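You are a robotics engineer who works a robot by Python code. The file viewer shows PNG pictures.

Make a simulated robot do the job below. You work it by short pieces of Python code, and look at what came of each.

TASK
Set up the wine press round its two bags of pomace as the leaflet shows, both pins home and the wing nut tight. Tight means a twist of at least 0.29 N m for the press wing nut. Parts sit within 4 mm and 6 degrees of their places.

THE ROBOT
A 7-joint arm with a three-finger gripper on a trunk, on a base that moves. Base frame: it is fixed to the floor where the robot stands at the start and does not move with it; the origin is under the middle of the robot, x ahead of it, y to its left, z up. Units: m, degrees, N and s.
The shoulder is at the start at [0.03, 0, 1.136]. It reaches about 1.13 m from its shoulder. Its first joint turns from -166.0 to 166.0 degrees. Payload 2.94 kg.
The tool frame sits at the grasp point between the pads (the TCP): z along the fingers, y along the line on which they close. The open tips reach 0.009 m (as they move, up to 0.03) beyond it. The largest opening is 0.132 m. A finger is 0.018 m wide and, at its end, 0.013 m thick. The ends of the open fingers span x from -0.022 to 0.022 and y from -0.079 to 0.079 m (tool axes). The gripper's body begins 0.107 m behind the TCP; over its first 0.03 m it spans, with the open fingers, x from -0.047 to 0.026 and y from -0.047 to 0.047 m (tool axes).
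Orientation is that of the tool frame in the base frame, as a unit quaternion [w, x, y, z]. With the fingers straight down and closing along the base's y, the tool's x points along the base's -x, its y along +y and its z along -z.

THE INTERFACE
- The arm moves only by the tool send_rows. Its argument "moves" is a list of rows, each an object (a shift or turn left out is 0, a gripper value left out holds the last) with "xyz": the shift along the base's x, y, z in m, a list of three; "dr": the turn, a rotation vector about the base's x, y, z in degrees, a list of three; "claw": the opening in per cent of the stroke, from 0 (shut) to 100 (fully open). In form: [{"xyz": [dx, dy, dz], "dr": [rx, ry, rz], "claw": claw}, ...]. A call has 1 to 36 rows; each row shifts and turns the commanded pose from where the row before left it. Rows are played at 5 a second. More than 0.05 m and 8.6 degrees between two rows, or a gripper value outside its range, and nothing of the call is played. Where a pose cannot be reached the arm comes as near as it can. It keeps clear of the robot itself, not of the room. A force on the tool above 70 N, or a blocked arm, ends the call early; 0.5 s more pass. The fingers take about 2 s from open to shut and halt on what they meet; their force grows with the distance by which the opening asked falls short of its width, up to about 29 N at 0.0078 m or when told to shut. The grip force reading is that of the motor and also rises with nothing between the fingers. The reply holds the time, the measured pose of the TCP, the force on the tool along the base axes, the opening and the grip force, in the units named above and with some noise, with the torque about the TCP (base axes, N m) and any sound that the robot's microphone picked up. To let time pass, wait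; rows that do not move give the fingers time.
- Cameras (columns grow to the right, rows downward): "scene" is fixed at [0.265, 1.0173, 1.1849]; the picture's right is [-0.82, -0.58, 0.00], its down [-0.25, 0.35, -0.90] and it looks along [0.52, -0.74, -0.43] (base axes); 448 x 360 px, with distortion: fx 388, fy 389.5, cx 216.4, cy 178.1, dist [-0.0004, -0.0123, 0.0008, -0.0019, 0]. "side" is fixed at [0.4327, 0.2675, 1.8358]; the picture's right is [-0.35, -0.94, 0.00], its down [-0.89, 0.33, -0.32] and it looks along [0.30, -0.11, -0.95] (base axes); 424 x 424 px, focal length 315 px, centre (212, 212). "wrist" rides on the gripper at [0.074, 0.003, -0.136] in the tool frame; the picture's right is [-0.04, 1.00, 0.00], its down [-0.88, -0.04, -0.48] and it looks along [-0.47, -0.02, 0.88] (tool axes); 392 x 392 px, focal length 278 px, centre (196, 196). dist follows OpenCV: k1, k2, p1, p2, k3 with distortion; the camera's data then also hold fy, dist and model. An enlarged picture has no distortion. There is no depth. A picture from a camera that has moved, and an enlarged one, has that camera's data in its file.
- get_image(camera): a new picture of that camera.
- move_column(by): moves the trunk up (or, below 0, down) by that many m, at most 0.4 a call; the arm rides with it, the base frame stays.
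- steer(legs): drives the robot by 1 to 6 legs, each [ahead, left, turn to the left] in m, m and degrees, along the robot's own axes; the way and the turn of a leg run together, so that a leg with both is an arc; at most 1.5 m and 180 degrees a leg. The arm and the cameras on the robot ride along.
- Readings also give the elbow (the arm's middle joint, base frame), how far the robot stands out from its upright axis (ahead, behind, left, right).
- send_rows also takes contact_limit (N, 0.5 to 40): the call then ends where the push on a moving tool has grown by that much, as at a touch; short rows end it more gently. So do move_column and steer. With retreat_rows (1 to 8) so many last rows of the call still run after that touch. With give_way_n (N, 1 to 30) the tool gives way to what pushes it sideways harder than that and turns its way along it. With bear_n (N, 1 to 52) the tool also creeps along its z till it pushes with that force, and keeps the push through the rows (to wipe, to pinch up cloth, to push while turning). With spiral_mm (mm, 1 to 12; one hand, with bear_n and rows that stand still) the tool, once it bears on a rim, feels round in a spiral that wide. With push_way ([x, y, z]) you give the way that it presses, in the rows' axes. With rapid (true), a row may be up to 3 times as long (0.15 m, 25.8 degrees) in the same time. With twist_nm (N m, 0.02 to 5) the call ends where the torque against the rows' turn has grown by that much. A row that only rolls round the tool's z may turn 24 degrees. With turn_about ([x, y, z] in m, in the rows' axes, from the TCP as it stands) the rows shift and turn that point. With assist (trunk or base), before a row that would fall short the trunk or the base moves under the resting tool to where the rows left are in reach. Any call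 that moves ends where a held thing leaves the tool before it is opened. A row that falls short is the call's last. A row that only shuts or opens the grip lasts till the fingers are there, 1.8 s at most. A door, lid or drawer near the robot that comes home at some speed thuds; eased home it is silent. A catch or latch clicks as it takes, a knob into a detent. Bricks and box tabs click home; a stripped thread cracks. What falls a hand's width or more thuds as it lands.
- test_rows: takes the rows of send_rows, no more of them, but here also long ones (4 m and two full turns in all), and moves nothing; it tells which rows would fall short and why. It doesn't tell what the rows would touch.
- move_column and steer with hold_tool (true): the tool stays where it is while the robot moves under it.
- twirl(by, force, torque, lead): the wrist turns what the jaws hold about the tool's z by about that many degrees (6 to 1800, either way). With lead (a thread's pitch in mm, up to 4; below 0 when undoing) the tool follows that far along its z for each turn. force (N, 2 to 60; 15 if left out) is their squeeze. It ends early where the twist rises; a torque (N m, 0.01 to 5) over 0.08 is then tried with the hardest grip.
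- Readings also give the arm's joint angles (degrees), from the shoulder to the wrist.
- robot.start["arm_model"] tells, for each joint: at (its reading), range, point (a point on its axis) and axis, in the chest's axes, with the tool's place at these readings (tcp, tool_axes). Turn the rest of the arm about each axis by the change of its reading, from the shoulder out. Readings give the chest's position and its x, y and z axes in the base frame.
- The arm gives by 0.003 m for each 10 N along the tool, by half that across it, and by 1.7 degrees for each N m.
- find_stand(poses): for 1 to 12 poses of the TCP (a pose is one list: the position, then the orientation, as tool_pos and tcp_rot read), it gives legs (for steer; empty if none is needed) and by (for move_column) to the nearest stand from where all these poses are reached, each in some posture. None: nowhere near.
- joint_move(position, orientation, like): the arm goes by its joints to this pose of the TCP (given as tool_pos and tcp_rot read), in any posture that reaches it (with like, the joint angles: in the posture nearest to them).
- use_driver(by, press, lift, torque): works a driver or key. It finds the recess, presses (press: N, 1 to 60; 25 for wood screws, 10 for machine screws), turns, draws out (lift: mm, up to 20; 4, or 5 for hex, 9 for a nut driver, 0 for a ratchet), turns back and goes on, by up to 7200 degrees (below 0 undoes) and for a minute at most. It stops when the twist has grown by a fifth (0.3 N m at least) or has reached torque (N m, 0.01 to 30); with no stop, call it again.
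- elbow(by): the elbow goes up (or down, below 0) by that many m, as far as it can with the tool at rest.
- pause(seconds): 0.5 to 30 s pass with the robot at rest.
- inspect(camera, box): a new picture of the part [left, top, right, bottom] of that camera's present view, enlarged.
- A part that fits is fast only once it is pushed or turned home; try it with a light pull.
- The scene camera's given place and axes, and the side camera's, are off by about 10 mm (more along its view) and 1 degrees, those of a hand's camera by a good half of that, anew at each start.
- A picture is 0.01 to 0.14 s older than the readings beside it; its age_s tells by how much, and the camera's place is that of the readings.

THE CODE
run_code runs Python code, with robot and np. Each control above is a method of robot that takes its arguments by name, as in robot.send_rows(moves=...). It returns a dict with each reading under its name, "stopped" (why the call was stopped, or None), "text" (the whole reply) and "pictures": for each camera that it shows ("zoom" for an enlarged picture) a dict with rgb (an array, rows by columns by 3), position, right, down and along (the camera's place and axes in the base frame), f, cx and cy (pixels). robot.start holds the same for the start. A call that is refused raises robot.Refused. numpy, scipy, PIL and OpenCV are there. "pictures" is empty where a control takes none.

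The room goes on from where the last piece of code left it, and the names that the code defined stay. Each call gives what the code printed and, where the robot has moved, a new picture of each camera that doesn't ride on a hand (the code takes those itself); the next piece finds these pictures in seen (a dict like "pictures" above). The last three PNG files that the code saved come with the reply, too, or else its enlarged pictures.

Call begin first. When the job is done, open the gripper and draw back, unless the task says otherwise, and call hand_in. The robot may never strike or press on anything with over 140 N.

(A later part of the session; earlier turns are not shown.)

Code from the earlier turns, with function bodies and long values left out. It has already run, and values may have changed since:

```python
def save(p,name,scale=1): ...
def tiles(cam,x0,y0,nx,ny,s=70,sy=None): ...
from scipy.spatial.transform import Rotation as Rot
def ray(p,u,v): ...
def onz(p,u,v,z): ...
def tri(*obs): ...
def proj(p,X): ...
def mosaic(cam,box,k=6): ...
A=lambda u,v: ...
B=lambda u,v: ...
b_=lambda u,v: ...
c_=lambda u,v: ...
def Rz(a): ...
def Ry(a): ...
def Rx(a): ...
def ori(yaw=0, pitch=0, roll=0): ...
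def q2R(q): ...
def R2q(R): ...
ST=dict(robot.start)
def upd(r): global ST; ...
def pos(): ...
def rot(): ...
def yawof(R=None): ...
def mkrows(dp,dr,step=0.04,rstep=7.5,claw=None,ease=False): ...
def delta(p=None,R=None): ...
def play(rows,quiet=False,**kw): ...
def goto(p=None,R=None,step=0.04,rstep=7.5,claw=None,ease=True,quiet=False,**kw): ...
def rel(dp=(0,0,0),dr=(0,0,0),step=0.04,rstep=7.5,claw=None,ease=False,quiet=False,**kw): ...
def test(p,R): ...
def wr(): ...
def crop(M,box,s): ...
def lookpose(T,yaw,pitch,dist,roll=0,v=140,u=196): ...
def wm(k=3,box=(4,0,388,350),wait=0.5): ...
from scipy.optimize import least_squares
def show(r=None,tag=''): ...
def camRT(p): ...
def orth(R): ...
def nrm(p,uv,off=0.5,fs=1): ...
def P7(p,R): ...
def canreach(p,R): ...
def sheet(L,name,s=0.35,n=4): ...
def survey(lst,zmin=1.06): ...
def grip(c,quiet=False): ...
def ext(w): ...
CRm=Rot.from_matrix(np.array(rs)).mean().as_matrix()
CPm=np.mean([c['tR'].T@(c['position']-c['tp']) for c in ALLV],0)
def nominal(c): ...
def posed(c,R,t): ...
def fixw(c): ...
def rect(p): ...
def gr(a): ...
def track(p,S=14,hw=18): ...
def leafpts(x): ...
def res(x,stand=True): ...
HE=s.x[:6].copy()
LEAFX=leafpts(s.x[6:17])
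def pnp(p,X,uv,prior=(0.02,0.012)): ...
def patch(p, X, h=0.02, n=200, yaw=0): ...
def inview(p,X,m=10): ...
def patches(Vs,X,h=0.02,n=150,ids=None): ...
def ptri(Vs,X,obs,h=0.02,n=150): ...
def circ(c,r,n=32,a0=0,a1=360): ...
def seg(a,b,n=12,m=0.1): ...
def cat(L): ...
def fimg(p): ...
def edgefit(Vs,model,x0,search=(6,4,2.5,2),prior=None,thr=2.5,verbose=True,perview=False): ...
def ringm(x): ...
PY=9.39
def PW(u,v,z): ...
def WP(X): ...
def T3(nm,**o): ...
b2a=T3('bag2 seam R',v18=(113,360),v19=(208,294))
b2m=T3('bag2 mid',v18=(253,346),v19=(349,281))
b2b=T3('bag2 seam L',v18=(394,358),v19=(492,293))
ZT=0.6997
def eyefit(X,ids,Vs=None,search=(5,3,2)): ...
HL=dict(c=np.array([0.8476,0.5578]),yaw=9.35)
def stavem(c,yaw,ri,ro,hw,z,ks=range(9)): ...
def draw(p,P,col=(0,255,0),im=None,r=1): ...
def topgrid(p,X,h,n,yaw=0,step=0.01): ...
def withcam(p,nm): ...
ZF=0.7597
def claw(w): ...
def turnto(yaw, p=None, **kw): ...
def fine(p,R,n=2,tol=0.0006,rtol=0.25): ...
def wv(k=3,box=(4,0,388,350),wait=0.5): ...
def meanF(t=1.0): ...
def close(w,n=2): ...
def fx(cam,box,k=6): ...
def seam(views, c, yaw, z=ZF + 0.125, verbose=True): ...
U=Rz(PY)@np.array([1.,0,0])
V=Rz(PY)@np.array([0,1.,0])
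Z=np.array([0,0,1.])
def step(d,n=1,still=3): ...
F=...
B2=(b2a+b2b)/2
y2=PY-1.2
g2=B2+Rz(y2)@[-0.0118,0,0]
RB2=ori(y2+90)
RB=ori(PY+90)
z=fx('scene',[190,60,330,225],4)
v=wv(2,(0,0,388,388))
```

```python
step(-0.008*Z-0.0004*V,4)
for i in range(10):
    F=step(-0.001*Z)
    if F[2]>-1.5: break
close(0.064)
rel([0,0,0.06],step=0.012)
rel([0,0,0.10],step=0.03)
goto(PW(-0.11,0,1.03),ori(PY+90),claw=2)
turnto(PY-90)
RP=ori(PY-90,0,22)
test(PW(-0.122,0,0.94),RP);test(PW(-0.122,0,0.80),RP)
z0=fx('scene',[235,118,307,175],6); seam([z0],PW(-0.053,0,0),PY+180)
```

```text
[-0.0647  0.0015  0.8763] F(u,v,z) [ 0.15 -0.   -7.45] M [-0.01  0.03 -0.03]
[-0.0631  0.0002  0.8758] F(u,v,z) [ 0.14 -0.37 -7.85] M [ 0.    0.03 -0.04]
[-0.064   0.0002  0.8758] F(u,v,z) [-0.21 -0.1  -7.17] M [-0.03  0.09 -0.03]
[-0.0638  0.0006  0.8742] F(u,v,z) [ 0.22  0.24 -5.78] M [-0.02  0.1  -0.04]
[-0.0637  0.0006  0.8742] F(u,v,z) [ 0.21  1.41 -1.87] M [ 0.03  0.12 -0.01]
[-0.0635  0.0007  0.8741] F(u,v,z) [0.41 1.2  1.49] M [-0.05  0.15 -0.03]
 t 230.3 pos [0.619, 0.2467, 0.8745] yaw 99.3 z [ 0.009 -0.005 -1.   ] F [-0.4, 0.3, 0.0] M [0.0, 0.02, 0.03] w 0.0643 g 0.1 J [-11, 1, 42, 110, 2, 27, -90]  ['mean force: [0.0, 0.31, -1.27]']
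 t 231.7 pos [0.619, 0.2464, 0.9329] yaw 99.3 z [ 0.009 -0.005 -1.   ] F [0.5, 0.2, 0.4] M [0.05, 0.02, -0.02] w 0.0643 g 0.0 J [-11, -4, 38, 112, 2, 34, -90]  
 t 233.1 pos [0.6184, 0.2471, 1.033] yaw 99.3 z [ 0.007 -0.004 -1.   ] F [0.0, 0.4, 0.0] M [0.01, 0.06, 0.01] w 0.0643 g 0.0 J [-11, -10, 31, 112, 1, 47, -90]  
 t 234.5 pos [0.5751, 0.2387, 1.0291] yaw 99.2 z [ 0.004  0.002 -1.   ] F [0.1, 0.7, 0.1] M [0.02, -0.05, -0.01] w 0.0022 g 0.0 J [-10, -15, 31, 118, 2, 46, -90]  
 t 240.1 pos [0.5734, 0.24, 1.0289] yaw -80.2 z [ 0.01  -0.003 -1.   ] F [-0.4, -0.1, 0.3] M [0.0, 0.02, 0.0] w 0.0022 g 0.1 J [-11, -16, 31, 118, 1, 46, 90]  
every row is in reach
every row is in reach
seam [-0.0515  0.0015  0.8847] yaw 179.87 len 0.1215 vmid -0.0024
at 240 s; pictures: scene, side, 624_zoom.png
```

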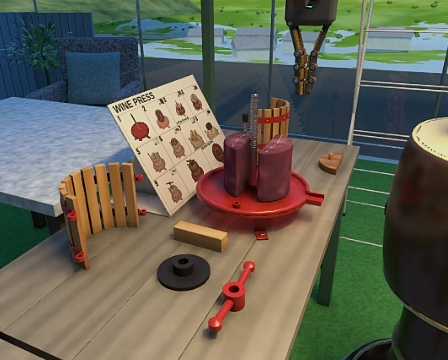

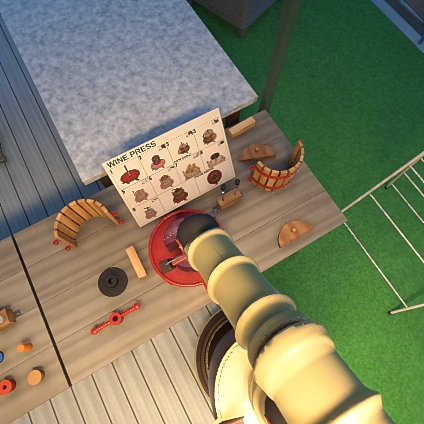

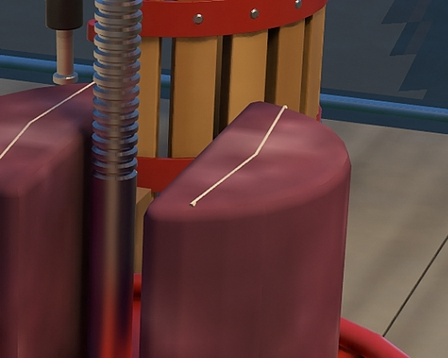

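```python
goto(PW(-0.135,0,0.95),RP,step=0.02,rstep=4)
goto(PW(-0.128,0,0.87),RP,step=0.015,contact_limit=4)
r=goto(PW(-0.121,0,0.804),RP,step=0.015,contact_limit=4); print(WP(pos()))
save(fx('scene',[230,100,360,225],4),'a.png',1.5)
```

```text
t 242.9 pos [0.5505, 0.233, 0.9502] yaw -80.6 z [ 0.372  0.042 -0.927] F [0.1, 0.4, -0.1] M [-0.01, -0.04, -0.01] w 0.0022 g 0.0 J [-12, -25, 41, 135, -7, 8, 100]  
 t 247.4 pos [0.5553, 0.2354, 0.8695] yaw -80.6 z [ 0.367  0.065 -0.928] F [-0.5, -0.2, -0.2] M [0.0, 0.0, 0.0] w 0.0022 g 0.1 J [-11, -26, 61, 124, -24, -1, 116]  
 t 250.5 pos [0.5628, 0.2374, 0.8045] yaw -80.8 z [ 0.376  0.067 -0.924] F [-0.5, -0.4, -0.3] M [0.0, -0.02, 0.0] w 0.0022 g 0.1 J [-12, -36, 87, 108, -28, -1, 120]  
[-0.1209  0.0004  0.8045]
at 251 s; pictures: scene, side, a.png
```

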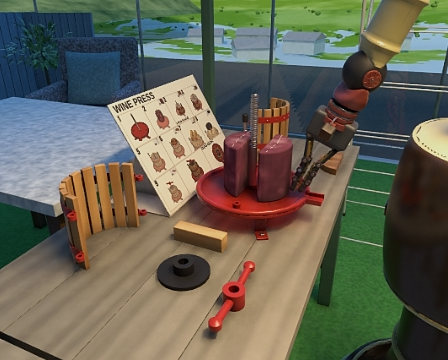

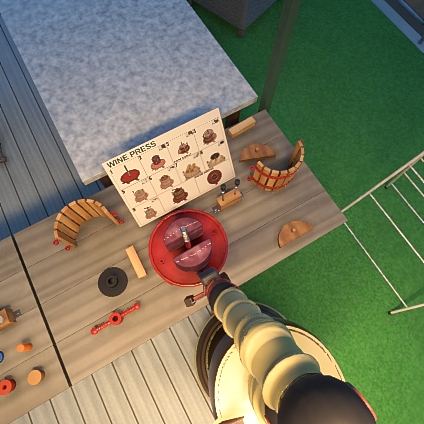

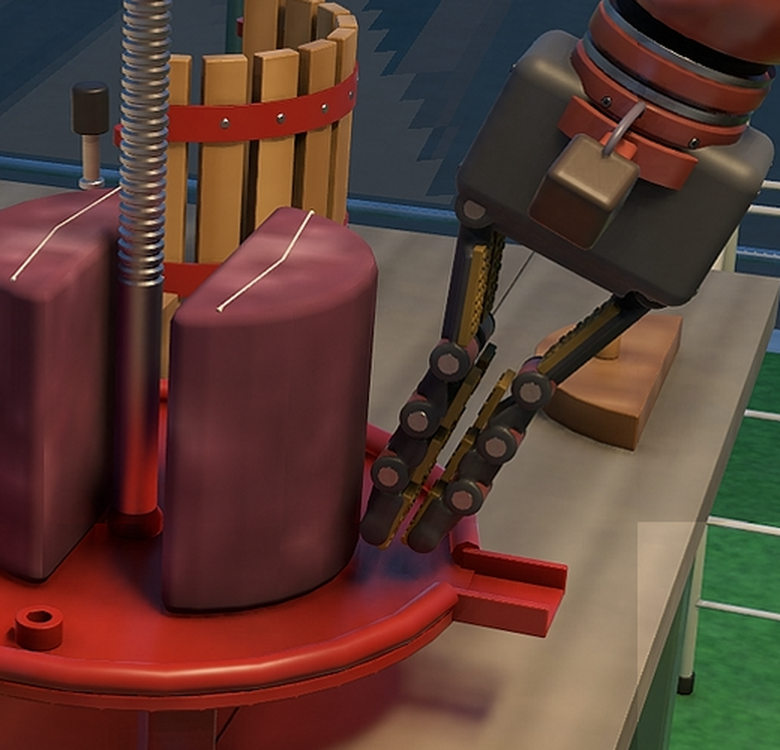

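```python
def bag2():
    z0=fx('scene',[235,118,307,175],6); z1=fx('side',[160,215,228,283],6)
    a=WP(seam([z0],PW(-0.04,0,0),PY+180)[:3]); b=WP(seam([z1],PW(-0.04,0,0),PY+180)[:3]); return a,b
bag2()
step(0.005*U-0.004*Z,3)
F=step(0.012*U,8); bag2()
F=step(0.010*U,8)
for i in range(4):
    a,b=bag2()
    d=-(a[0]+b[0])/2-0.030
    if d<0.0006 or abs(F[0])>8: break
    F=step(min(d,0.004)*U,3)
save(fx('scene',[200,100,360,225],4),'a.png',1.5)
```

```text
seam [-0.0515  0.0015  0.8847] yaw 179.88 len 0.1215 vmid -0.0024
seam [-0.0513  0.0013  0.8847] yaw 179.9 len 0.1202 vmid -0.0012
[-0.117   0.0011  0.7996] F(u,v,z) [-0.01  0.31 -0.09] M [ 0.02 -0.01  0.  ]
[-0.1062  0.001   0.8015] F(u,v,z) [-2.93  0.41  1.42] M [-0.04  0.03  0.01]
seam [-0.0469  0.0014  0.8847] yaw 180.13 len 0.1212 vmid -0.0022
seam [-0.0467  0.0012  0.8847] yaw 180.16 len 0.12 vmid -0.0011
[-0.0953  0.0006  0.8009] F(u,v,z) [-2.79 -0.75  1.59] M [-0.01  0.03  0.01]
seam [-0.0374  0.0011  0.8847] yaw 180.05 len 0.1215 vmid -0.0019
seam [-0.0372  0.0009  0.8847] yaw 180.06 len 0.1202 vmid -0.001
[-0.0909  0.0007  0.8006] F(u,v,z) [-3.03  0.47  1.15] M [ 0.03  0.06 -0.01]
seam [-0.0328  0.0011  0.8847] yaw 180.2 len 0.1215 vmid -0.0019
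seam [-0.0327  0.0008  0.8847] yaw 180.22 len 0.12 vmid -0.0009
[-0.0884  0.0011  0.8001] F(u,v,z) [-2.84  0.02  0.95] M [ 0.01  0.04 -0.03]
seam [-0.0297  0.0011  0.8847] yaw 180.11 len 0.1215 vmid -0.0019
seam [-0.0296  0.0008  0.8847] yaw 180.14 len 0.12 vmid -0.0009
at 259 s; pictures: scene, side, a.png
```

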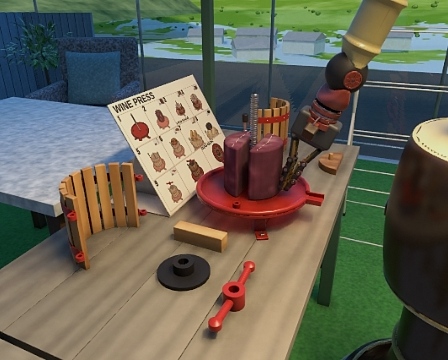

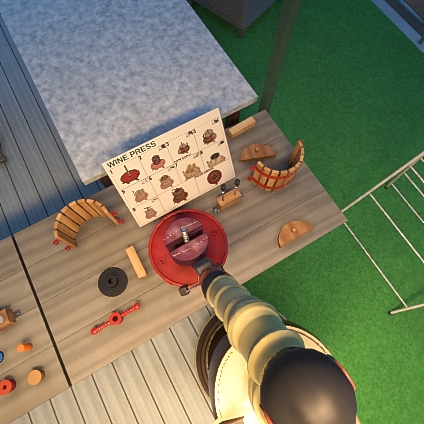

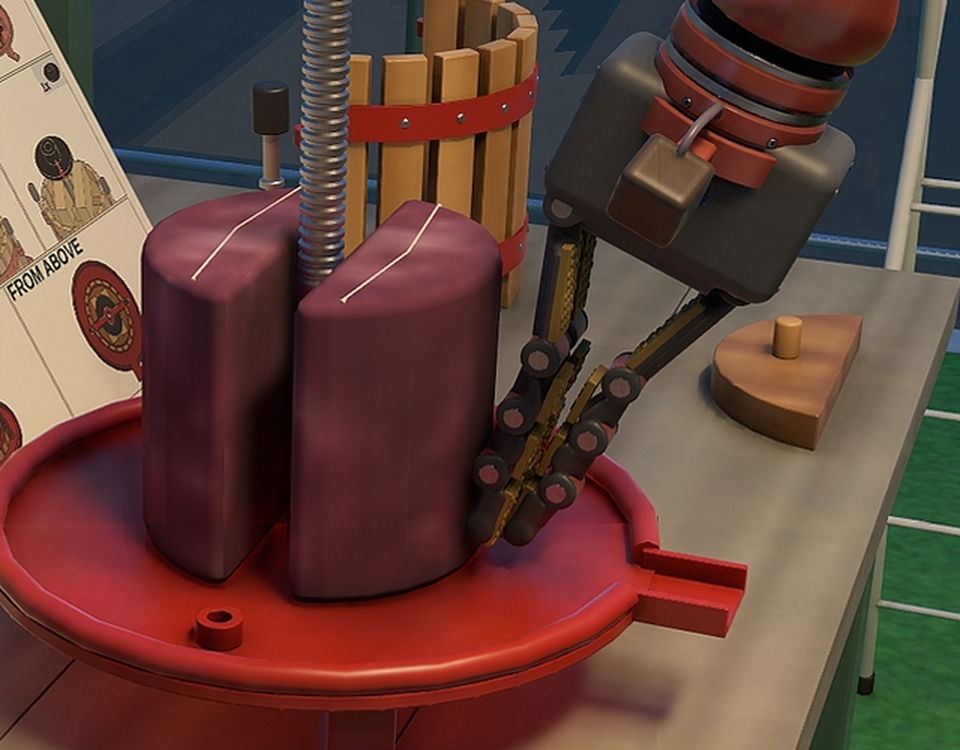

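```python
step(-0.012*U,3)
rel(-0.015*U+0.07*Z,step=0.02)
goto(PW(-0.13,0,0.96),RP,step=0.025)
goto(PW(-0.10,0,1.08),ori(PY-90),step=0.025,rstep=4)
r=upd(robot.steer(legs=[[-0.02,0.13,0]])); print(r['robot x, y, heading'],r['stopped'])
RH=ori(HL['yaw']-90); gH=np.r_[HL['c'],0]+Rz(HL['yaw'])@[0.0854,0,0]
canreach([gH[0],gH[1],0.95],RH)
goto([gH[0],gH[1],1.0],RH,claw=claw(0.036))
goto([gH[0],gH[1],0.91],RH,step=0.025)
def halfm(x,ks=range(9),eyes=(0,1,2,3),rings=(0.0039,0.008)):
    # x: cx,cy,zbottom,yaw(deg/100),rx,ry ; local +x = bulge
    L=[stavem([0,0],0,0.0802,0.0906,0.0114,0.159,ks)] if len(ks) else []
    ey=[(0.104,0.1337),(-0.104,0.1235),(0.104,0.0437),(-0.104,0.0335)]
    for e in eyes:
        for r in rings: L.append(circ([0,ey[e][0],ey[e][1]],r,16))
    P,T_=cat(L); R=Rz(x[3]*100)@Rot.from_rotvec([x[4],x[5],0]).as_matrix()
    return P@R.T+x[:3],T_@R.T
xL=np.r_[HL['c'],ZT,HL['yaw']/100,0,0]
v=wv(2,(0,0,388,388)); save(draw(v,halfm(xL)[0],r=1),'a.png',1.4)
```

```text
[-0.1002 -0.0004  0.8006] F(u,v,z) [-0.27 -0.24  0.01] M [ 0.01 -0.   -0.01]
 t 261.6 pos [0.5689, 0.2384, 0.8691] yaw -80.7 z [ 0.376  0.067 -0.924] F [-0.5, -0.2, -1.2] M [-0.02, 0.01, 0.01] w 0.0022 g 0.1 J [-11, -26, 66, 119, -24, -1, 116]  
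 t 263.3 pos [0.5525, 0.2359, 0.9619] yaw -80.3 z [ 0.368  0.049 -0.929] F [0.5, -1.0, 1.0] M [0.0, 0.0, 0.01] w 0.0022 g 0.0 J [-12, -23, 39, 135, -5, 8, 97]  
 t 266.2 pos [0.5859, 0.2401, 1.0798] yaw -80.7 z [-0.008  0.025 -1.   ] F [-0.5, 0.0, 0.4] M [0.01, 0.03, 0.0] w 0.0022 g 0.1 J [-9, -14, 25, 117, 3, 52, 88]  
[0.1714, 0.2841, 0.1] None
 t 271.7 pos [0.9313, 0.5708, 1.0007] yaw -80.6 z [ 0.004 -0.001 -1.   ] F [0.4, -0.3, 0.2] M [-0.03, -0.03, 0.01] w 0.0357 g 0.1 J [-20, 48, 10, 51, 1, 70, 100]  
 t 273.6 pos [0.9325, 0.5737, 0.9107] yaw -80.6 z [ 0.003 -0.003 -1.   ] F [0.0, -0.5, 0.5] M [0.0, 0.01, 0.03] w 0.0357 g 0.1 J [-20, 52, 14, 52, 1, 63, 100]
at 274 s; pictures: scene, side, a.png
```

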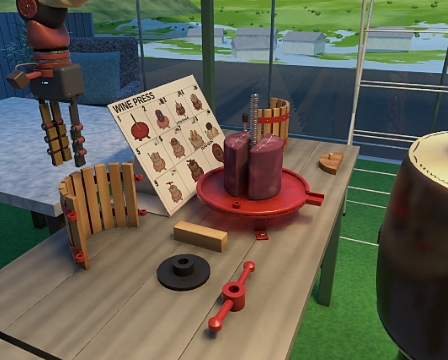

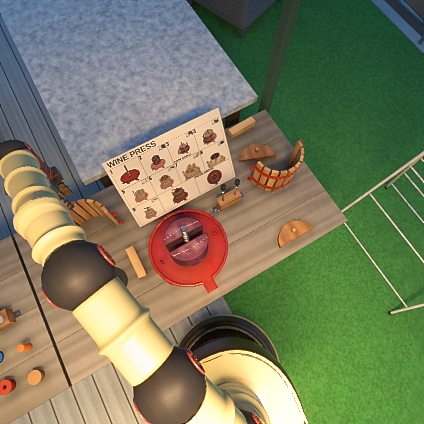

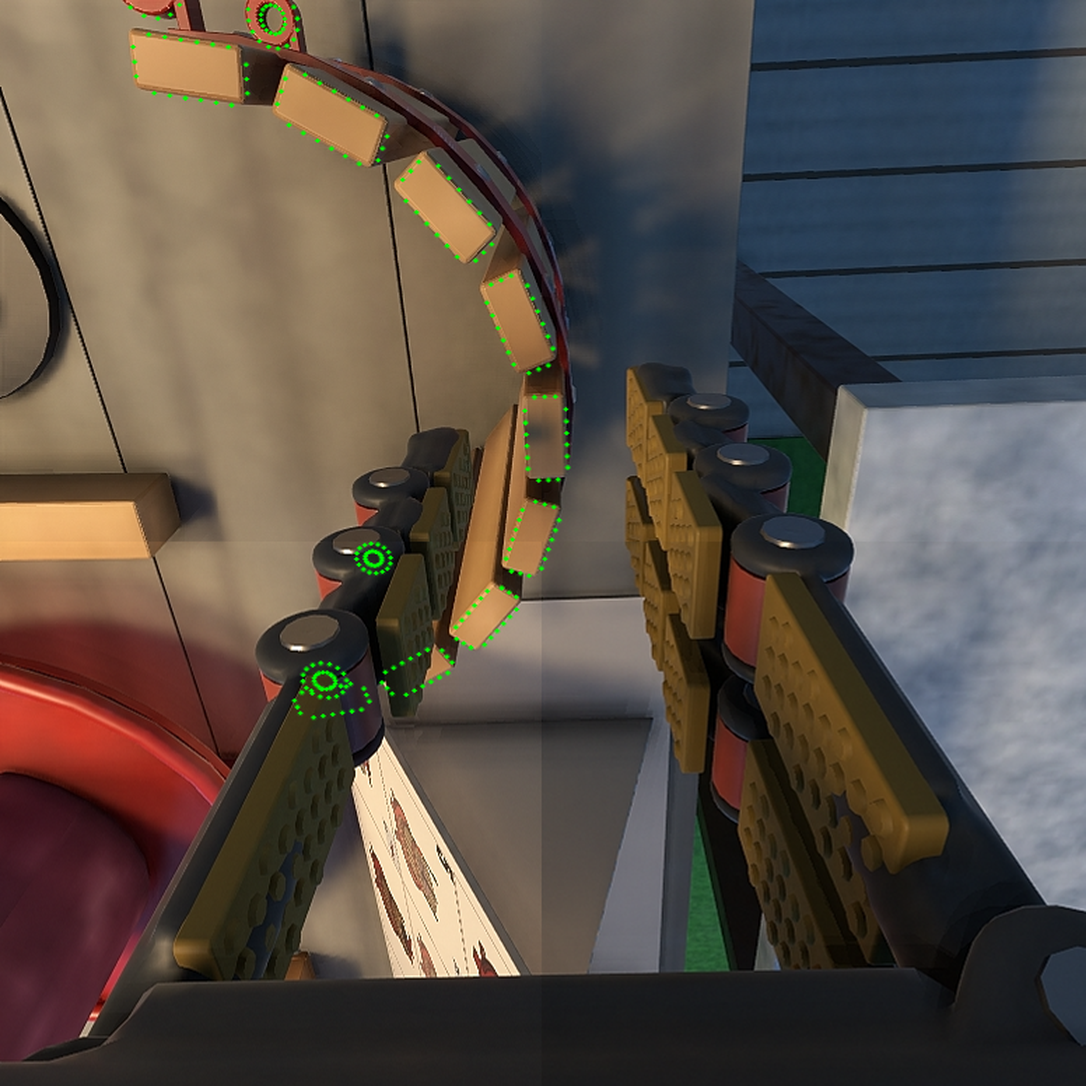

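```python
r=rel(np.array([gH[0],gH[1],0.8640])-pos()+np.array([0.0003,0.0008,0]),step=0.015,contact_limit=4)
close(0.016); close(0.0); print(meanF(0.5),ST['moment'])
z=fx('scene',[45,110,160,275],4); save(draw(z,halfm(xL)[0],r=0.8),'a.png',1.5)
rel([0,0,0.02],step=0.007); print(meanF(1),ST['moment'])
z=fx('scene',[45,100,160,275],4); xx=xL.copy(); xx[2]+=0.02; save(draw(z,halfm(xx)[0],r=0.8),'b.png',1.5)
v=wv(2,(0,0,388,388)); save(draw(v,halfm(xx)[0],r=1),'c.png',1.2)
```

```text
t 276.5 pos [0.9328, 0.5732, 0.8631] yaw -80.6 z [ 0.004 -0.001 -1.   ] F [0.5, 0.1, -0.1] M [-0.01, -0.02, -0.02] w 0.0357 g 0.2 J [-20, 55, 15, 51, 1, 59, 100]  
 t 277.9 pos [0.9332, 0.5734, 0.8631] yaw -80.6 z [ 0.006 -0.002 -1.   ] F [-0.3, -0.4, 0.6] M [-0.05, 0.0, -0.02] w 0.0158 g 0.1 J [-20, 55, 15, 51, 1, 59, 100]  ['mean force: [-0.08, 0.06, 0.23]']
 t 279.2 pos [0.9331, 0.5733, 0.8626] yaw -80.8 z [ 0.001  0.004 -1.   ] F [-0.6, -0.1, -0.6] M [0.0, 0.04, -0.04] w 0.0111 g 29.3 J [-20, 55, 15, 51, 2, 59, 100]  ['mean force: [-0.57, 0.04, 0.13]']
[-1.03  0.12  0.13] [0.02, 0.01, -0.03]
 t 280.8 pos [0.9323, 0.5732, 0.8819] yaw -80.7 z [ 0.002 -0.004 -1.   ] F [-0.4, 0.3, -3.8] M [0.0, -0.14, 0.01] w 0.0111 g 28.5 J [-20, 53, 15, 52, 1, 60, 100]  
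[-0.19 -0.08 -3.92] [0.02, -0.11, 0.01]
at 282 s; pictures: scene, side, a.png, b.png, c.png
```

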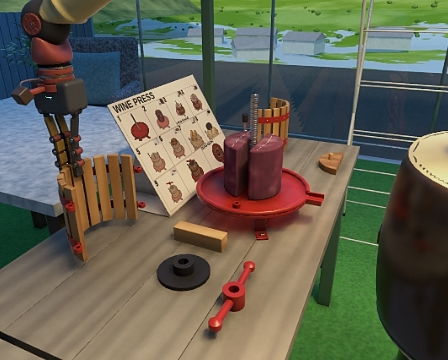

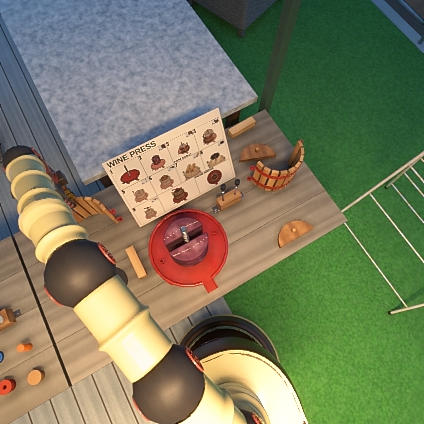

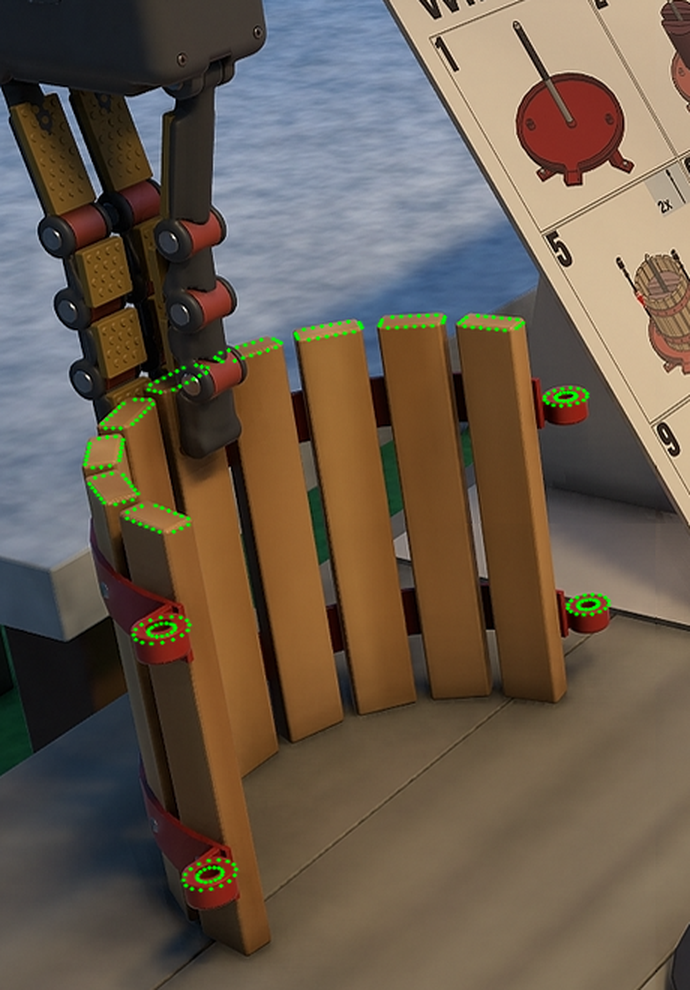

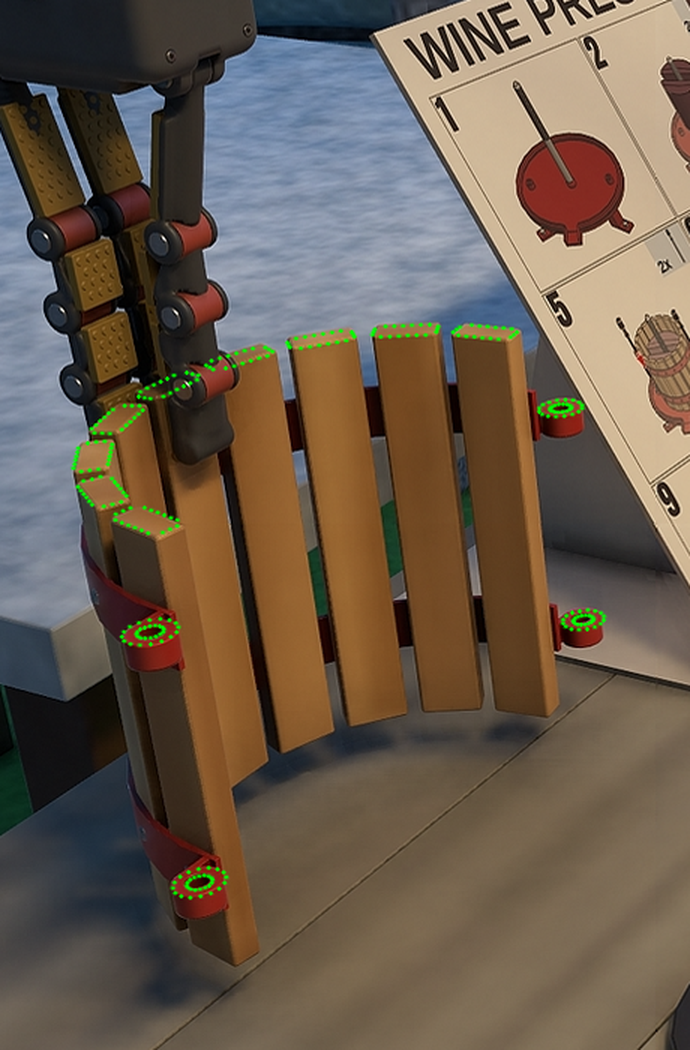

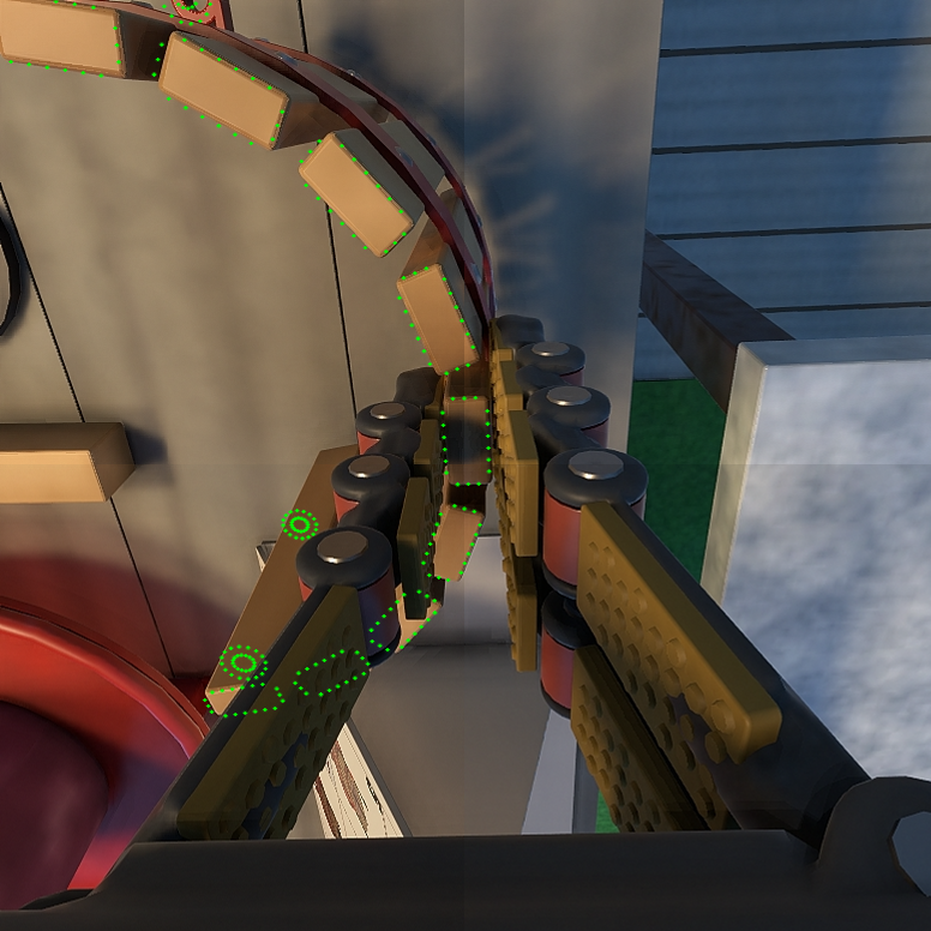

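```python
HZ=0.8635-ZT   # TCP over the half's bottom
RH=ori(PY-90)
goto([gH[0],gH[1],0.93+HZ],RH,step=0.03)
goto(PW(0.04+0.0854,0.26,0.93+HZ),RH,step=0.03)
goto(PW(0.04+0.0854,0,0.93+HZ),RH,step=0.025)
goto(PW(0.02+0.0854,0,0.90+HZ),RH,step=0.015)
def halfest(p=None,R=None,sgn=1):
    return np.r_[(pos()-rot()@[0,0.0854,-HZ]),(yawof()+90)/100,0,0]
xx=halfest(); print(WP(xx[:3]))
z=fx('scene',[190,15,300,150],5); 
xx=edgefit([z],lambda x:halfm(x,ks=(0,1,2,6,7,8),eyes=(0,2)),xx,search=(6,4,2),prior=[.003,.003,.003,.01,.01,.01]); print(WP(xx[:3]))
save(draw(z,halfm(xx)[0],r=0.8),'a.png',1.5)
```

```text
t 284.9 pos [0.9305, 0.572, 1.0958] yaw -80.8 z [ 0.002 -0.004 -1.   ] F [-0.7, 0.5, -3.6] M [0.04, -0.1, -0.01] w 0.0111 g 29.0 J [-20, 47, 6, 47, 1, 80, 100]  
 t 287.0 pos [0.7639, 0.5331, 1.0923] yaw -80.8 z [-0.     0.003 -1.   ] F [0.3, -1.0, -3.4] M [0.01, -0.11, -0.01] w 0.0111 g 29.0 J [-22, 16, 19, 82, 2, 63, 102]  
 t 290.2 pos [0.8052, 0.2764, 1.0936] yaw -80.8 z [-0.     0.003 -1.   ] F [-0.8, 0.0, -4.0] M [0.06, -0.16, -0.03] w 0.0111 g 28.7 J [3, 16, 20, 82, 1, 63, 78]  
 t 291.7 pos [0.7851, 0.2743, 1.0635] yaw -80.2 z [-0.001 -0.002 -1.   ] F [0.3, -0.3, -3.6] M [-0.01, -0.12, -0.03] w 0.0111 g 28.8 J [3, 14, 22, 86, 1, 58, 77]  
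[ 0.0188 -0.0003  0.8998]
fit [ 0.7043  0.2575  0.9     0.0959 -0.0011 -0.012 ] n 172 med px 0.48
[ 0.022  -0.0028  0.9   ]
at 292 s; pictures: scene, side, a.png
```

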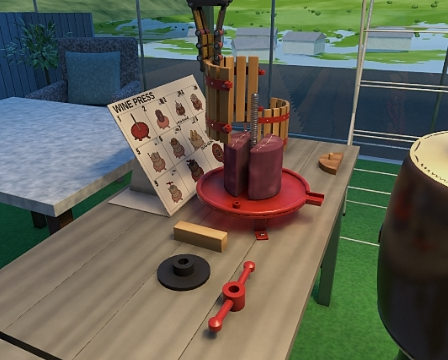

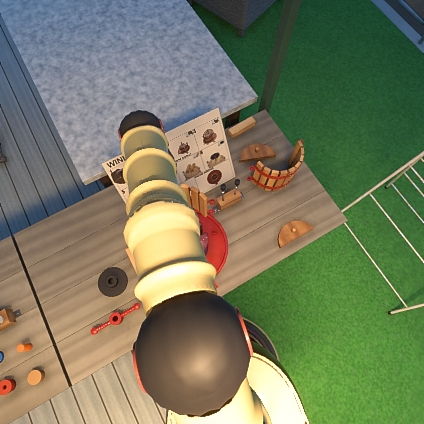

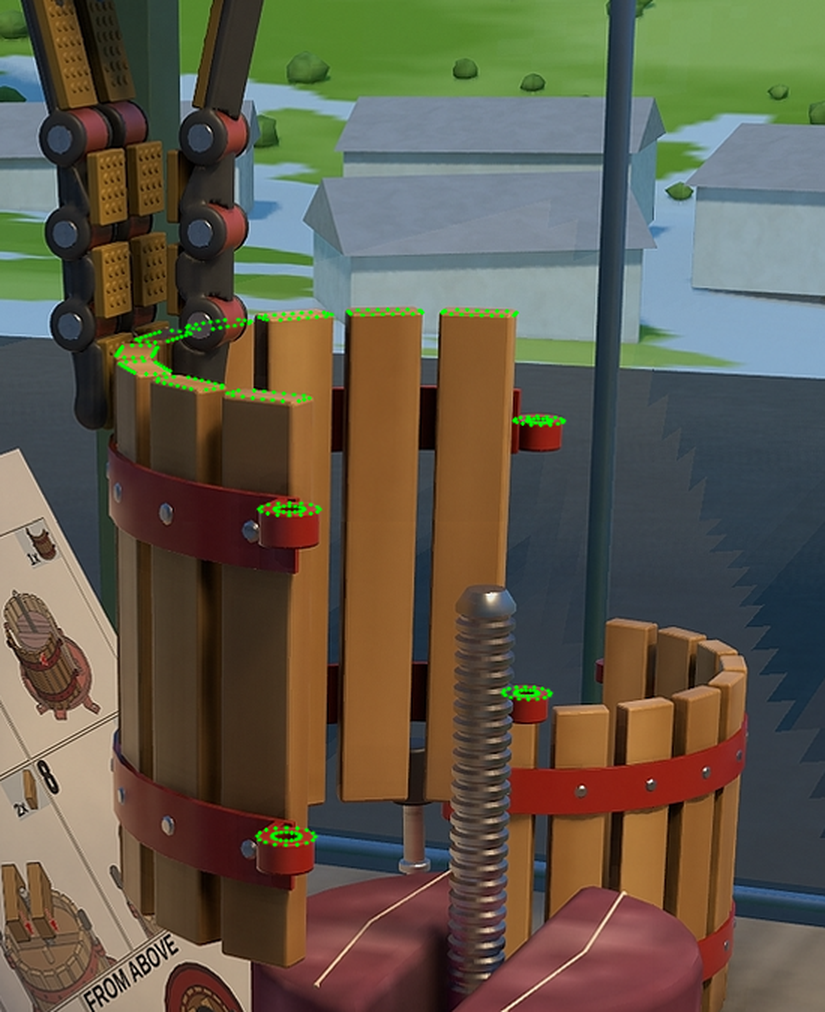

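```python
RH=Rot.from_rotvec(V*np.radians(0.55)).as_matrix()@ori(PY-90)
goto(PW(0.02+0.0854,0.001,0.895+HZ),RH,step=0.015)
r=goto(PW(0.02+0.0854,0.001,0.767+HZ),RH,step=0.02,contact_limit=4)
if not r['stopped']: r=goto(PW(0.003+0.0854,0.001,0.766+HZ),RH,step=0.005,contact_limit=4)
def reloc(v,extra=True):
    t=track(v); 
    R,tt=camRT(v)
    ids=list(t); 
    if len(ids)<10: print('no leaflet'); return v
    X=LEAFX[ids];uv=np.array([t[k] for k in ids])
    f=lambda e:np.r_[((proj(posed(v,Rot.from_rotvec(e[:3]).as_matrix()@R,tt+e[3:]),X)-uv)/(v['f']/833)/0.25/np.sqrt(max(len(ids)/25,1))).ravel(),e[:3]/0.001,e[3:]/0.0005]
    e=least_squares(f,np.zeros(6),x_scale=0.001).x; print('reloc',len(ids),np.degrees(e[:3]).round(2),(e[3:]*1000).round(2))
    return posed(v,Rot.from_rotvec(e[:3]).as_matrix()@R,tt+e[3:])
def report(x,front=False):
    R=Rz(x[3]*100)@Rot.from_rotvec([x[4],x[5],0]).as_matrix()
    e=[WP(x[:3]+R@[0,a,b]) for a,b in ((0.104,0.1337),(0.104,0.0437),(-0.104,0.1235),(-0.104,0.0335))]
    print('c',WP(x[:3]),'yaw %.2f'%(x[3]*100-PY),'tilt',np.degrees(x[4:6]).round(2),'eyes (u,v-v0) mm',[(round(q[0]*1000,1),round((q[1]-np.sign(q[1])*0.104)*1000,1)) for q in e])
v=reloc(wv(3)); z=fx('scene',[195,105,275,215],6)
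xx=halfest()
xx=edgefit([v,z],lambda x,k:halfm(x,ks=(3,4,5,6,7,8),eyes=()) if k==0 else halfm(x,ks=(0,1,2,6,7,8),eyes=(0,2)),xx,search=(10,6,4,2),prior=[.003,.003,.003,.01,.01,.01],perview=True); report(xx)
save(draw(z,halfm(xx)[0],r=0.8),'a.png',1.5);save(draw(v,halfm(xx)[0],r=1),'b.png')
```

```text
t 293.0 pos [0.7857, 0.2763, 1.0592] yaw -80.7 z [-0.008 -0.001 -1.   ] F [0.5, 0.2, -4.1] M [0.02, -0.11, 0.0] w 0.0111 g 28.7 J [3, 15, 22, 86, 1, 58, 78]  
 t 298.7 pos [0.7884, 0.2725, 0.9302] yaw -80.8 z [-0.006 -0.    -1.   ] F [0.1, -0.4, -4.0] M [0.01, -0.15, 0.01] w 0.0111 g 29.0 J [3, 21, 28, 86, 1, 45, 77]  
 t 300.4 pos [0.7679, 0.2729, 0.9313] yaw -80.7 z [-0.012  0.002 -1.   ] F [0.6, 0.2, -3.2] M [0.05, -0.14, 0.0] w 0.0111 g 29.0 J [3, 19, 29, 89, 1, 44, 77]  
reloc 44 [-0.05 -0.   -0.02] [ 0.04  0.49 -0.29]
fit [ 0.6844  0.2588  0.7678  0.0938  0.0023 -0.0014] n 267 med px 0.45
c [0.0026 0.0017 0.7678] yaw -0.01 tilt [ 0.13 -0.08] eyes (u,v-v0) mm [(np.float64(2.4), np.float64(1.4)), (np.float64(2.6), np.float64(1.6)), (np.float64(2.4), np.float64(1.5)), (np.float64(2.5), np.float64(1.7))]
at 301 s; pictures: scene, side, a.png, b.png
```

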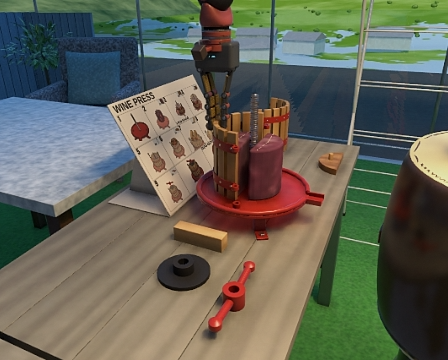

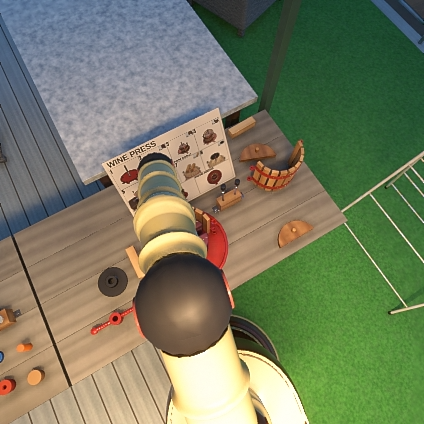

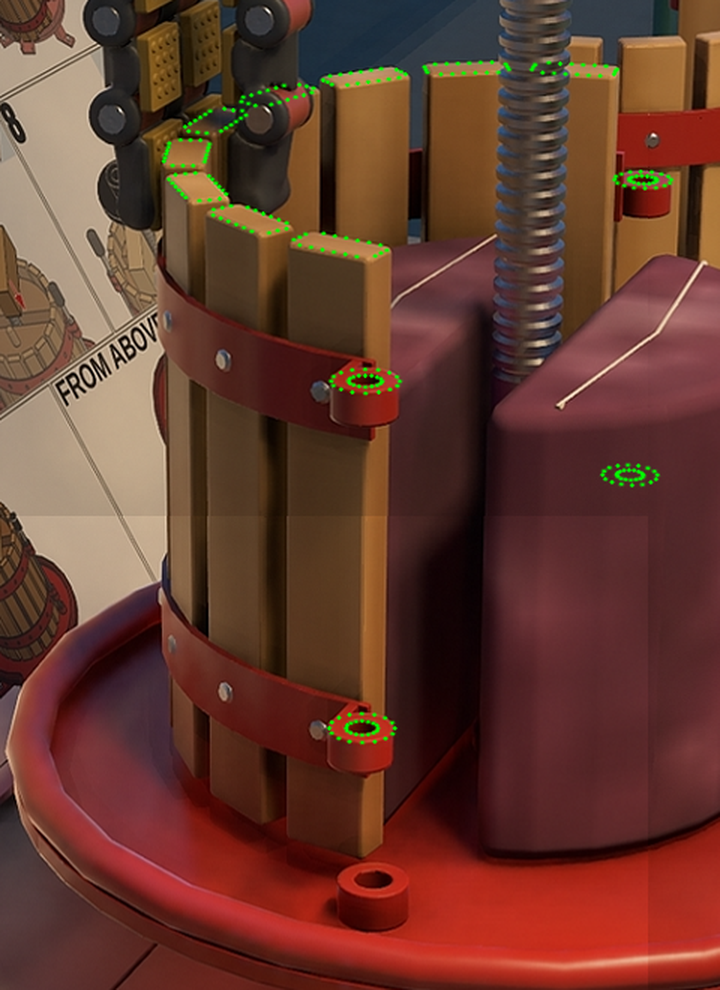

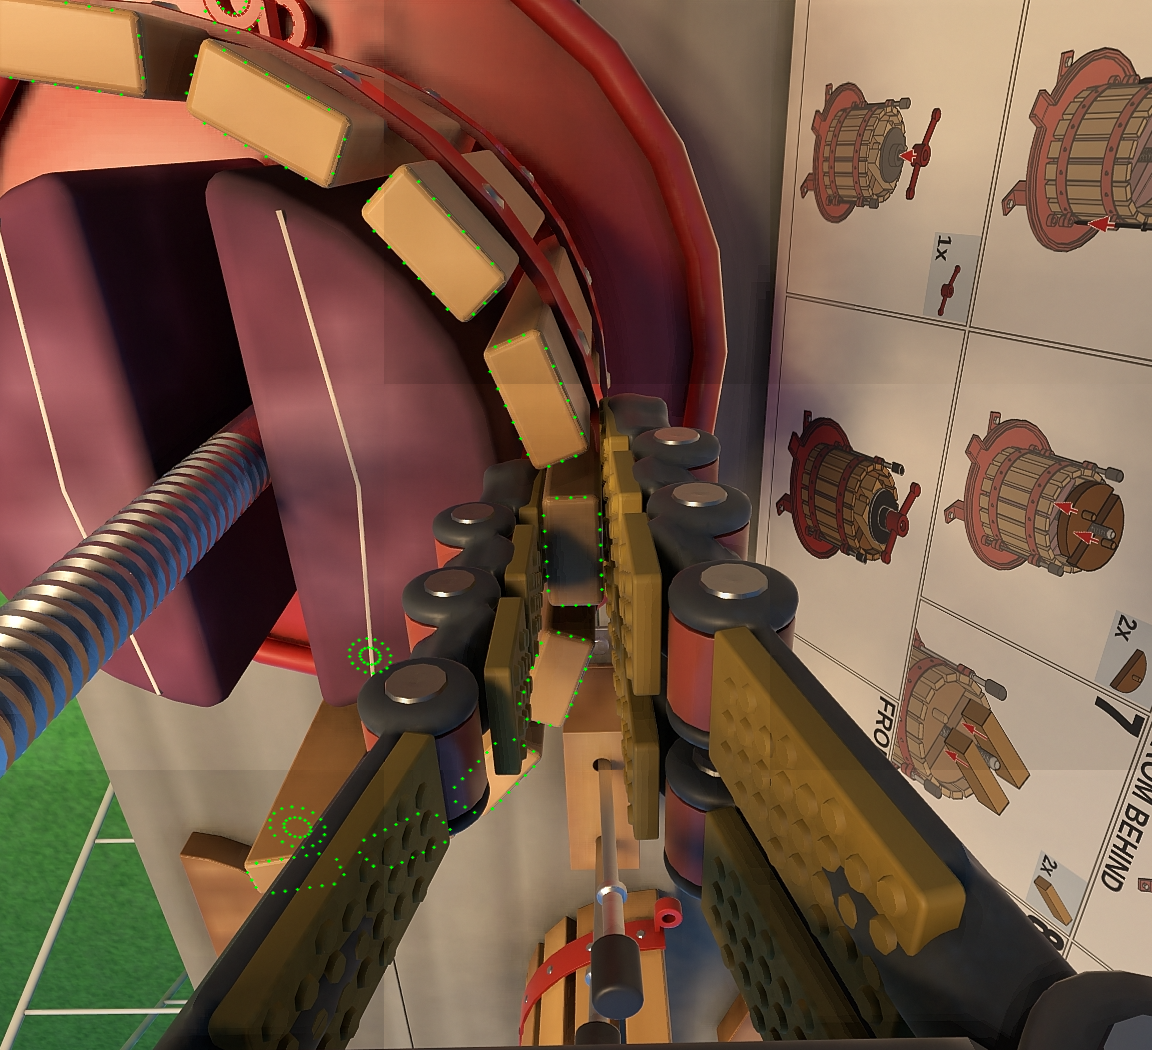

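```python
def report(x):
    R=Rz(x[3]*100)@Rot.from_rotvec([x[4],x[5],0]).as_matrix()
    e=[WP(x[:3]+R@[0,a,b]) for a,b in ((0.104,0.1337),(0.104,0.0437),(-0.104,0.1235),(-0.104,0.0335))]
    print('c',WP(x[:3]),'yaw %.2f'%(x[3]*100-PY),'tilt',np.degrees(x[4:6]).round(2),'eyes (u,v-v0) mm',[(round(float(q[0])*1000,1),round(float(q[1]-np.sign(q[1])*0.104)*1000,1)) for q in e])
def meas_rear(x0):
    v=reloc(wv(3)); z=fx('scene',[195,105,275,215],6)
    xx=edgefit([v,z],lambda x,k:halfm(x,ks=(3,4,5,6,7,8),eyes=()) if k==0 else halfm(x,ks=(0,1,2,6,7,8),eyes=(0,2)),x0,search=(8,5,3,2),prior=[.003,.003,.003,.01,.01,.01],perview=True); report(xx)
    return xx,v,z
d=-0.0025*U-0.0016*V-0.0055*Z
step(d,4); xx[:3]+=d
xx,v,z=meas_rear(xx)
c=WP(xx[:3])
if np.hypot(c[0],c[1])>0.0004:
    d=-c[0]*U-c[1]*V; step(d,2); xx[:3]+=d; xx,v,z=meas_rear(xx)
for i in range(8):
    F=step(-0.0008*Z)
    if F[2]>-0.8: break
xx[2]=ZF; xx,v,z=meas_rear(xx)
save(draw(z,halfm(xx)[0],r=0.8),'a.png',1.5)
```

```text
[0.0852 0.0016 0.9252] F(u,v,z) [ 0.09  0.26 -4.21] M [ 0.01 -0.08 -0.02]
reloc 40 [-0.06 -0.   -0.1 ] [-0.26 -0.84  0.22]
fit [ 0.681   0.2564  0.7628  0.0933  0.002  -0.0011] n 269 med px 0.48
c [-0.0011 -0.0001  0.7628] yaw -0.06 tilt [ 0.12 -0.06] eyes (u,v-v0) mm [(-1.1, -0.4), (-1.0, -0.2), (-1.4, -0.3), (-1.3, -0.2)]
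[0.0848 0.0011 0.9248] F(u,v,z) [ 0.35  0.04 -4.3 ] M [ 0.02 -0.14 -0.02]
reloc 40 [-0.02 -0.05 -0.07] [ 0.65 -0.35 -0.17]
fit [ 0.6819  0.2565  0.7622  0.0935  0.0023 -0.0016] n 268 med px 0.47
c [-0.0002 -0.0002  0.7622] yaw -0.04 tilt [ 0.13 -0.09] eyes (u,v-v0) mm [(-0.4, -0.5), (-0.2, -0.3), (-0.5, -0.4), (-0.3, -0.2)]
[0.085  0.0012 0.9238] F(u,v,z) [ 0.03  0.02 -4.31] M [ 0.01 -0.15  0.01]
[0.0857 0.0008 0.9228] F(u,v,z) [ 0.08  0.09 -4.44] M [ 0.   -0.17  0.01]
[0.0858 0.0002 0.9217] F(u,v,z) [ 0.08  0.09 -3.37] M [-0.13  0.    0.05]
[0.0851 0.0009 0.9231] F(u,v,z) [ 0.13  0.18 -2.3 ] M [ 0.05 -0.04 -0.01]
[0.0846 0.0013 0.9231] F(u,v,z) [ 0.51 -0.51  0.53] M [-0.04 -0.1   0.  ]
reloc 40 [-0.07 -0.01 -0.06] [0.08 0.56 0.43]
fit [0.6812 0.2566 0.7602 0.0934 0.002  0.0023] n 268 med px 0.48
c [-0.0009  0.0001  0.7602] yaw -0.05 tilt [0.11 0.13] eyes (u,v-v0) mm [(-0.5, -0.2), (-0.7, -0.0), (-0.7, -0.2), (-0.9, -0.0)]
at 310 s; pictures: scene, side, a.png
```

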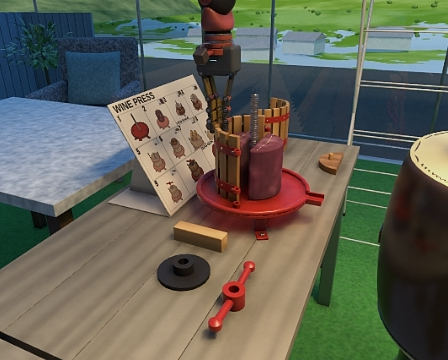

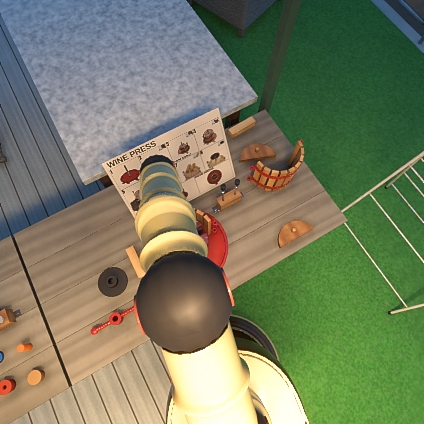

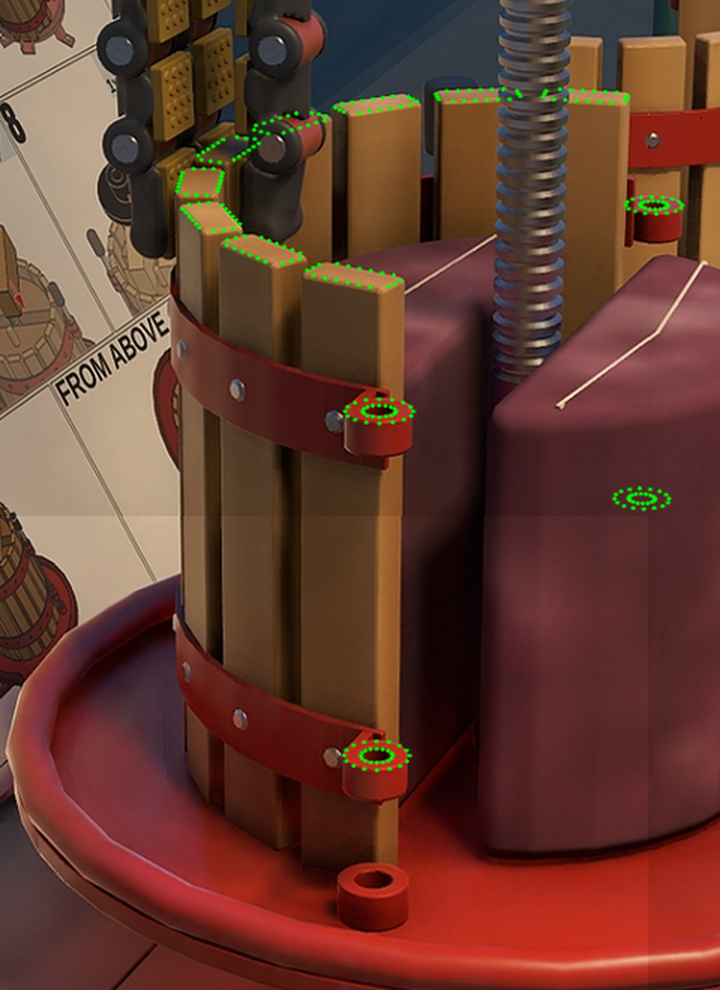

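```python
close(0.022)
rel([0,0,0.04],step=0.01)
rel([0,0,0.09],step=0.03)
CPt=CPm+CRm@HE[3:]; CRt=CRm@Rot.from_rotvec(HE[:3]).as_matrix(); print(CPt)
def zoomat(X,half=32,k=6,wait=0.5):
    if wait: upd(robot.pause(seconds=wait))
    w=fixw(wr()); u,v=proj(w,X); u=np.clip(u,half+1,391-half);v=np.clip(v,half+1,391-half)
    return wv(k,(u-half,v-half,u+half,v+half),0)
def overeye(side,zc=1.075):
    R=ori(PY+90*side); P=PW(0,0.104*side,zc)-R@CPt
    goto([P[0],P[1],max(pos()[2],1.04)],R,quiet=True); goto(P,R,step=0.025)
    return zoomat(PW(0,0.104*side,0.85),30)
def eyecheck(v,side,zs,sock=True):
    out=[]
    im=v['rgb'].copy()
    for zz,rr in zs:
        x=edgefit([v],ringm,np.r_[PW(0,0.104*side,zz),rr],search=(12,6,3),prior=[1,1,1e-6]+[1e-4]*len(rr),verbose=False)
        print('z',zz,'off mm',((WP(x[:3])-[0,0.104*side,0])[:2]*1000).round(2),'r',(x[3:]*1000).round(2)); im=draw(v,ringm(x)[0],im=im,r=0.7); out.append(x)
    return im
vR=overeye(-1); imR=eyecheck(vR,-1,[(ZF+0.1235,[0.0039,0.008])])
goto([pos()[0],pos()[1],1.06],quiet=True); turnto(PY+90,PW(0,0.15,1.06))
vL=overeye(1); imL=eyecheck(vL,1,[(ZF+0.1337,[0.0039,0.008])])
save(np.hstack([imL,imR]),'a.png',2)
```

```text
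t 311.1 pos [0.7669, 0.2696, 0.9218] yaw -80.7 z [-0.013  0.    -1.   ] F [-0.3, 0.2, -0.6] M [-0.02, -0.01, 0.02] w 0.0218 g 0.2 J [3, 19, 30, 89, 1, 43, 77]  ['mean force: [0.04, -0.21, -0.95]']
 t 312.4 pos [0.766, 0.2709, 0.9615] yaw -80.8 z [-0.013  0.    -1.   ] F [-1.2, 1.0, 0.2] M [-0.02, 0.01, -0.02] w 0.0218 g 0.0 J [3, 17, 28, 90, 1, 47, 77]  
 t 313.5 pos [0.7663, 0.272, 1.0499] yaw -80.8 z [-0.014 -0.001 -1.   ] F [0.1, 0.5, 0.7] M [0.0, 0.02, 0.0] w 0.0218 g 0.0 J [3, 12, 24, 88, 1, 57, 77]  
[ 0.0696  0.0031 -0.1376]
 t 317.5 pos [0.7071, 0.0867, 0.9375] yaw -80.7 z [-0.003 -0.003 -1.   ] F [-0.4, -0.3, -0.5] M [-0.01, 0.01, 0.03] w 0.0218 g 0.2 J [22, 16, 30, 92, 1, 42, 58]  
z 0.8832 off mm [-0.47  0.91] r [3.48 8.24]
 t 325.6 pos [0.6575, 0.404, 1.0626] yaw 99.2 z [ 0.    -0.003 -1.   ] F [0.6, -0.4, 0.0] M [0.01, 0.01, -0.01] w 0.0218 g 0.0 J [-12, -2, 27, 103, 1, 52, -88]  
 t 328.8 pos [0.6551, 0.4279, 0.9383] yaw 99.7 z [ 0.001  0.007 -1.   ] F [0.1, 0.1, -0.5] M [-0.04, 0.01, -0.03] w 0.0218 g 0.0 J [-15, 5, 34, 103, 3, 37, -87]  
z 0.8934000000000001 off mm [-0.82  0.19] r [3.81 7.98]
at 329 s; pictures: scene, side, a.png
```

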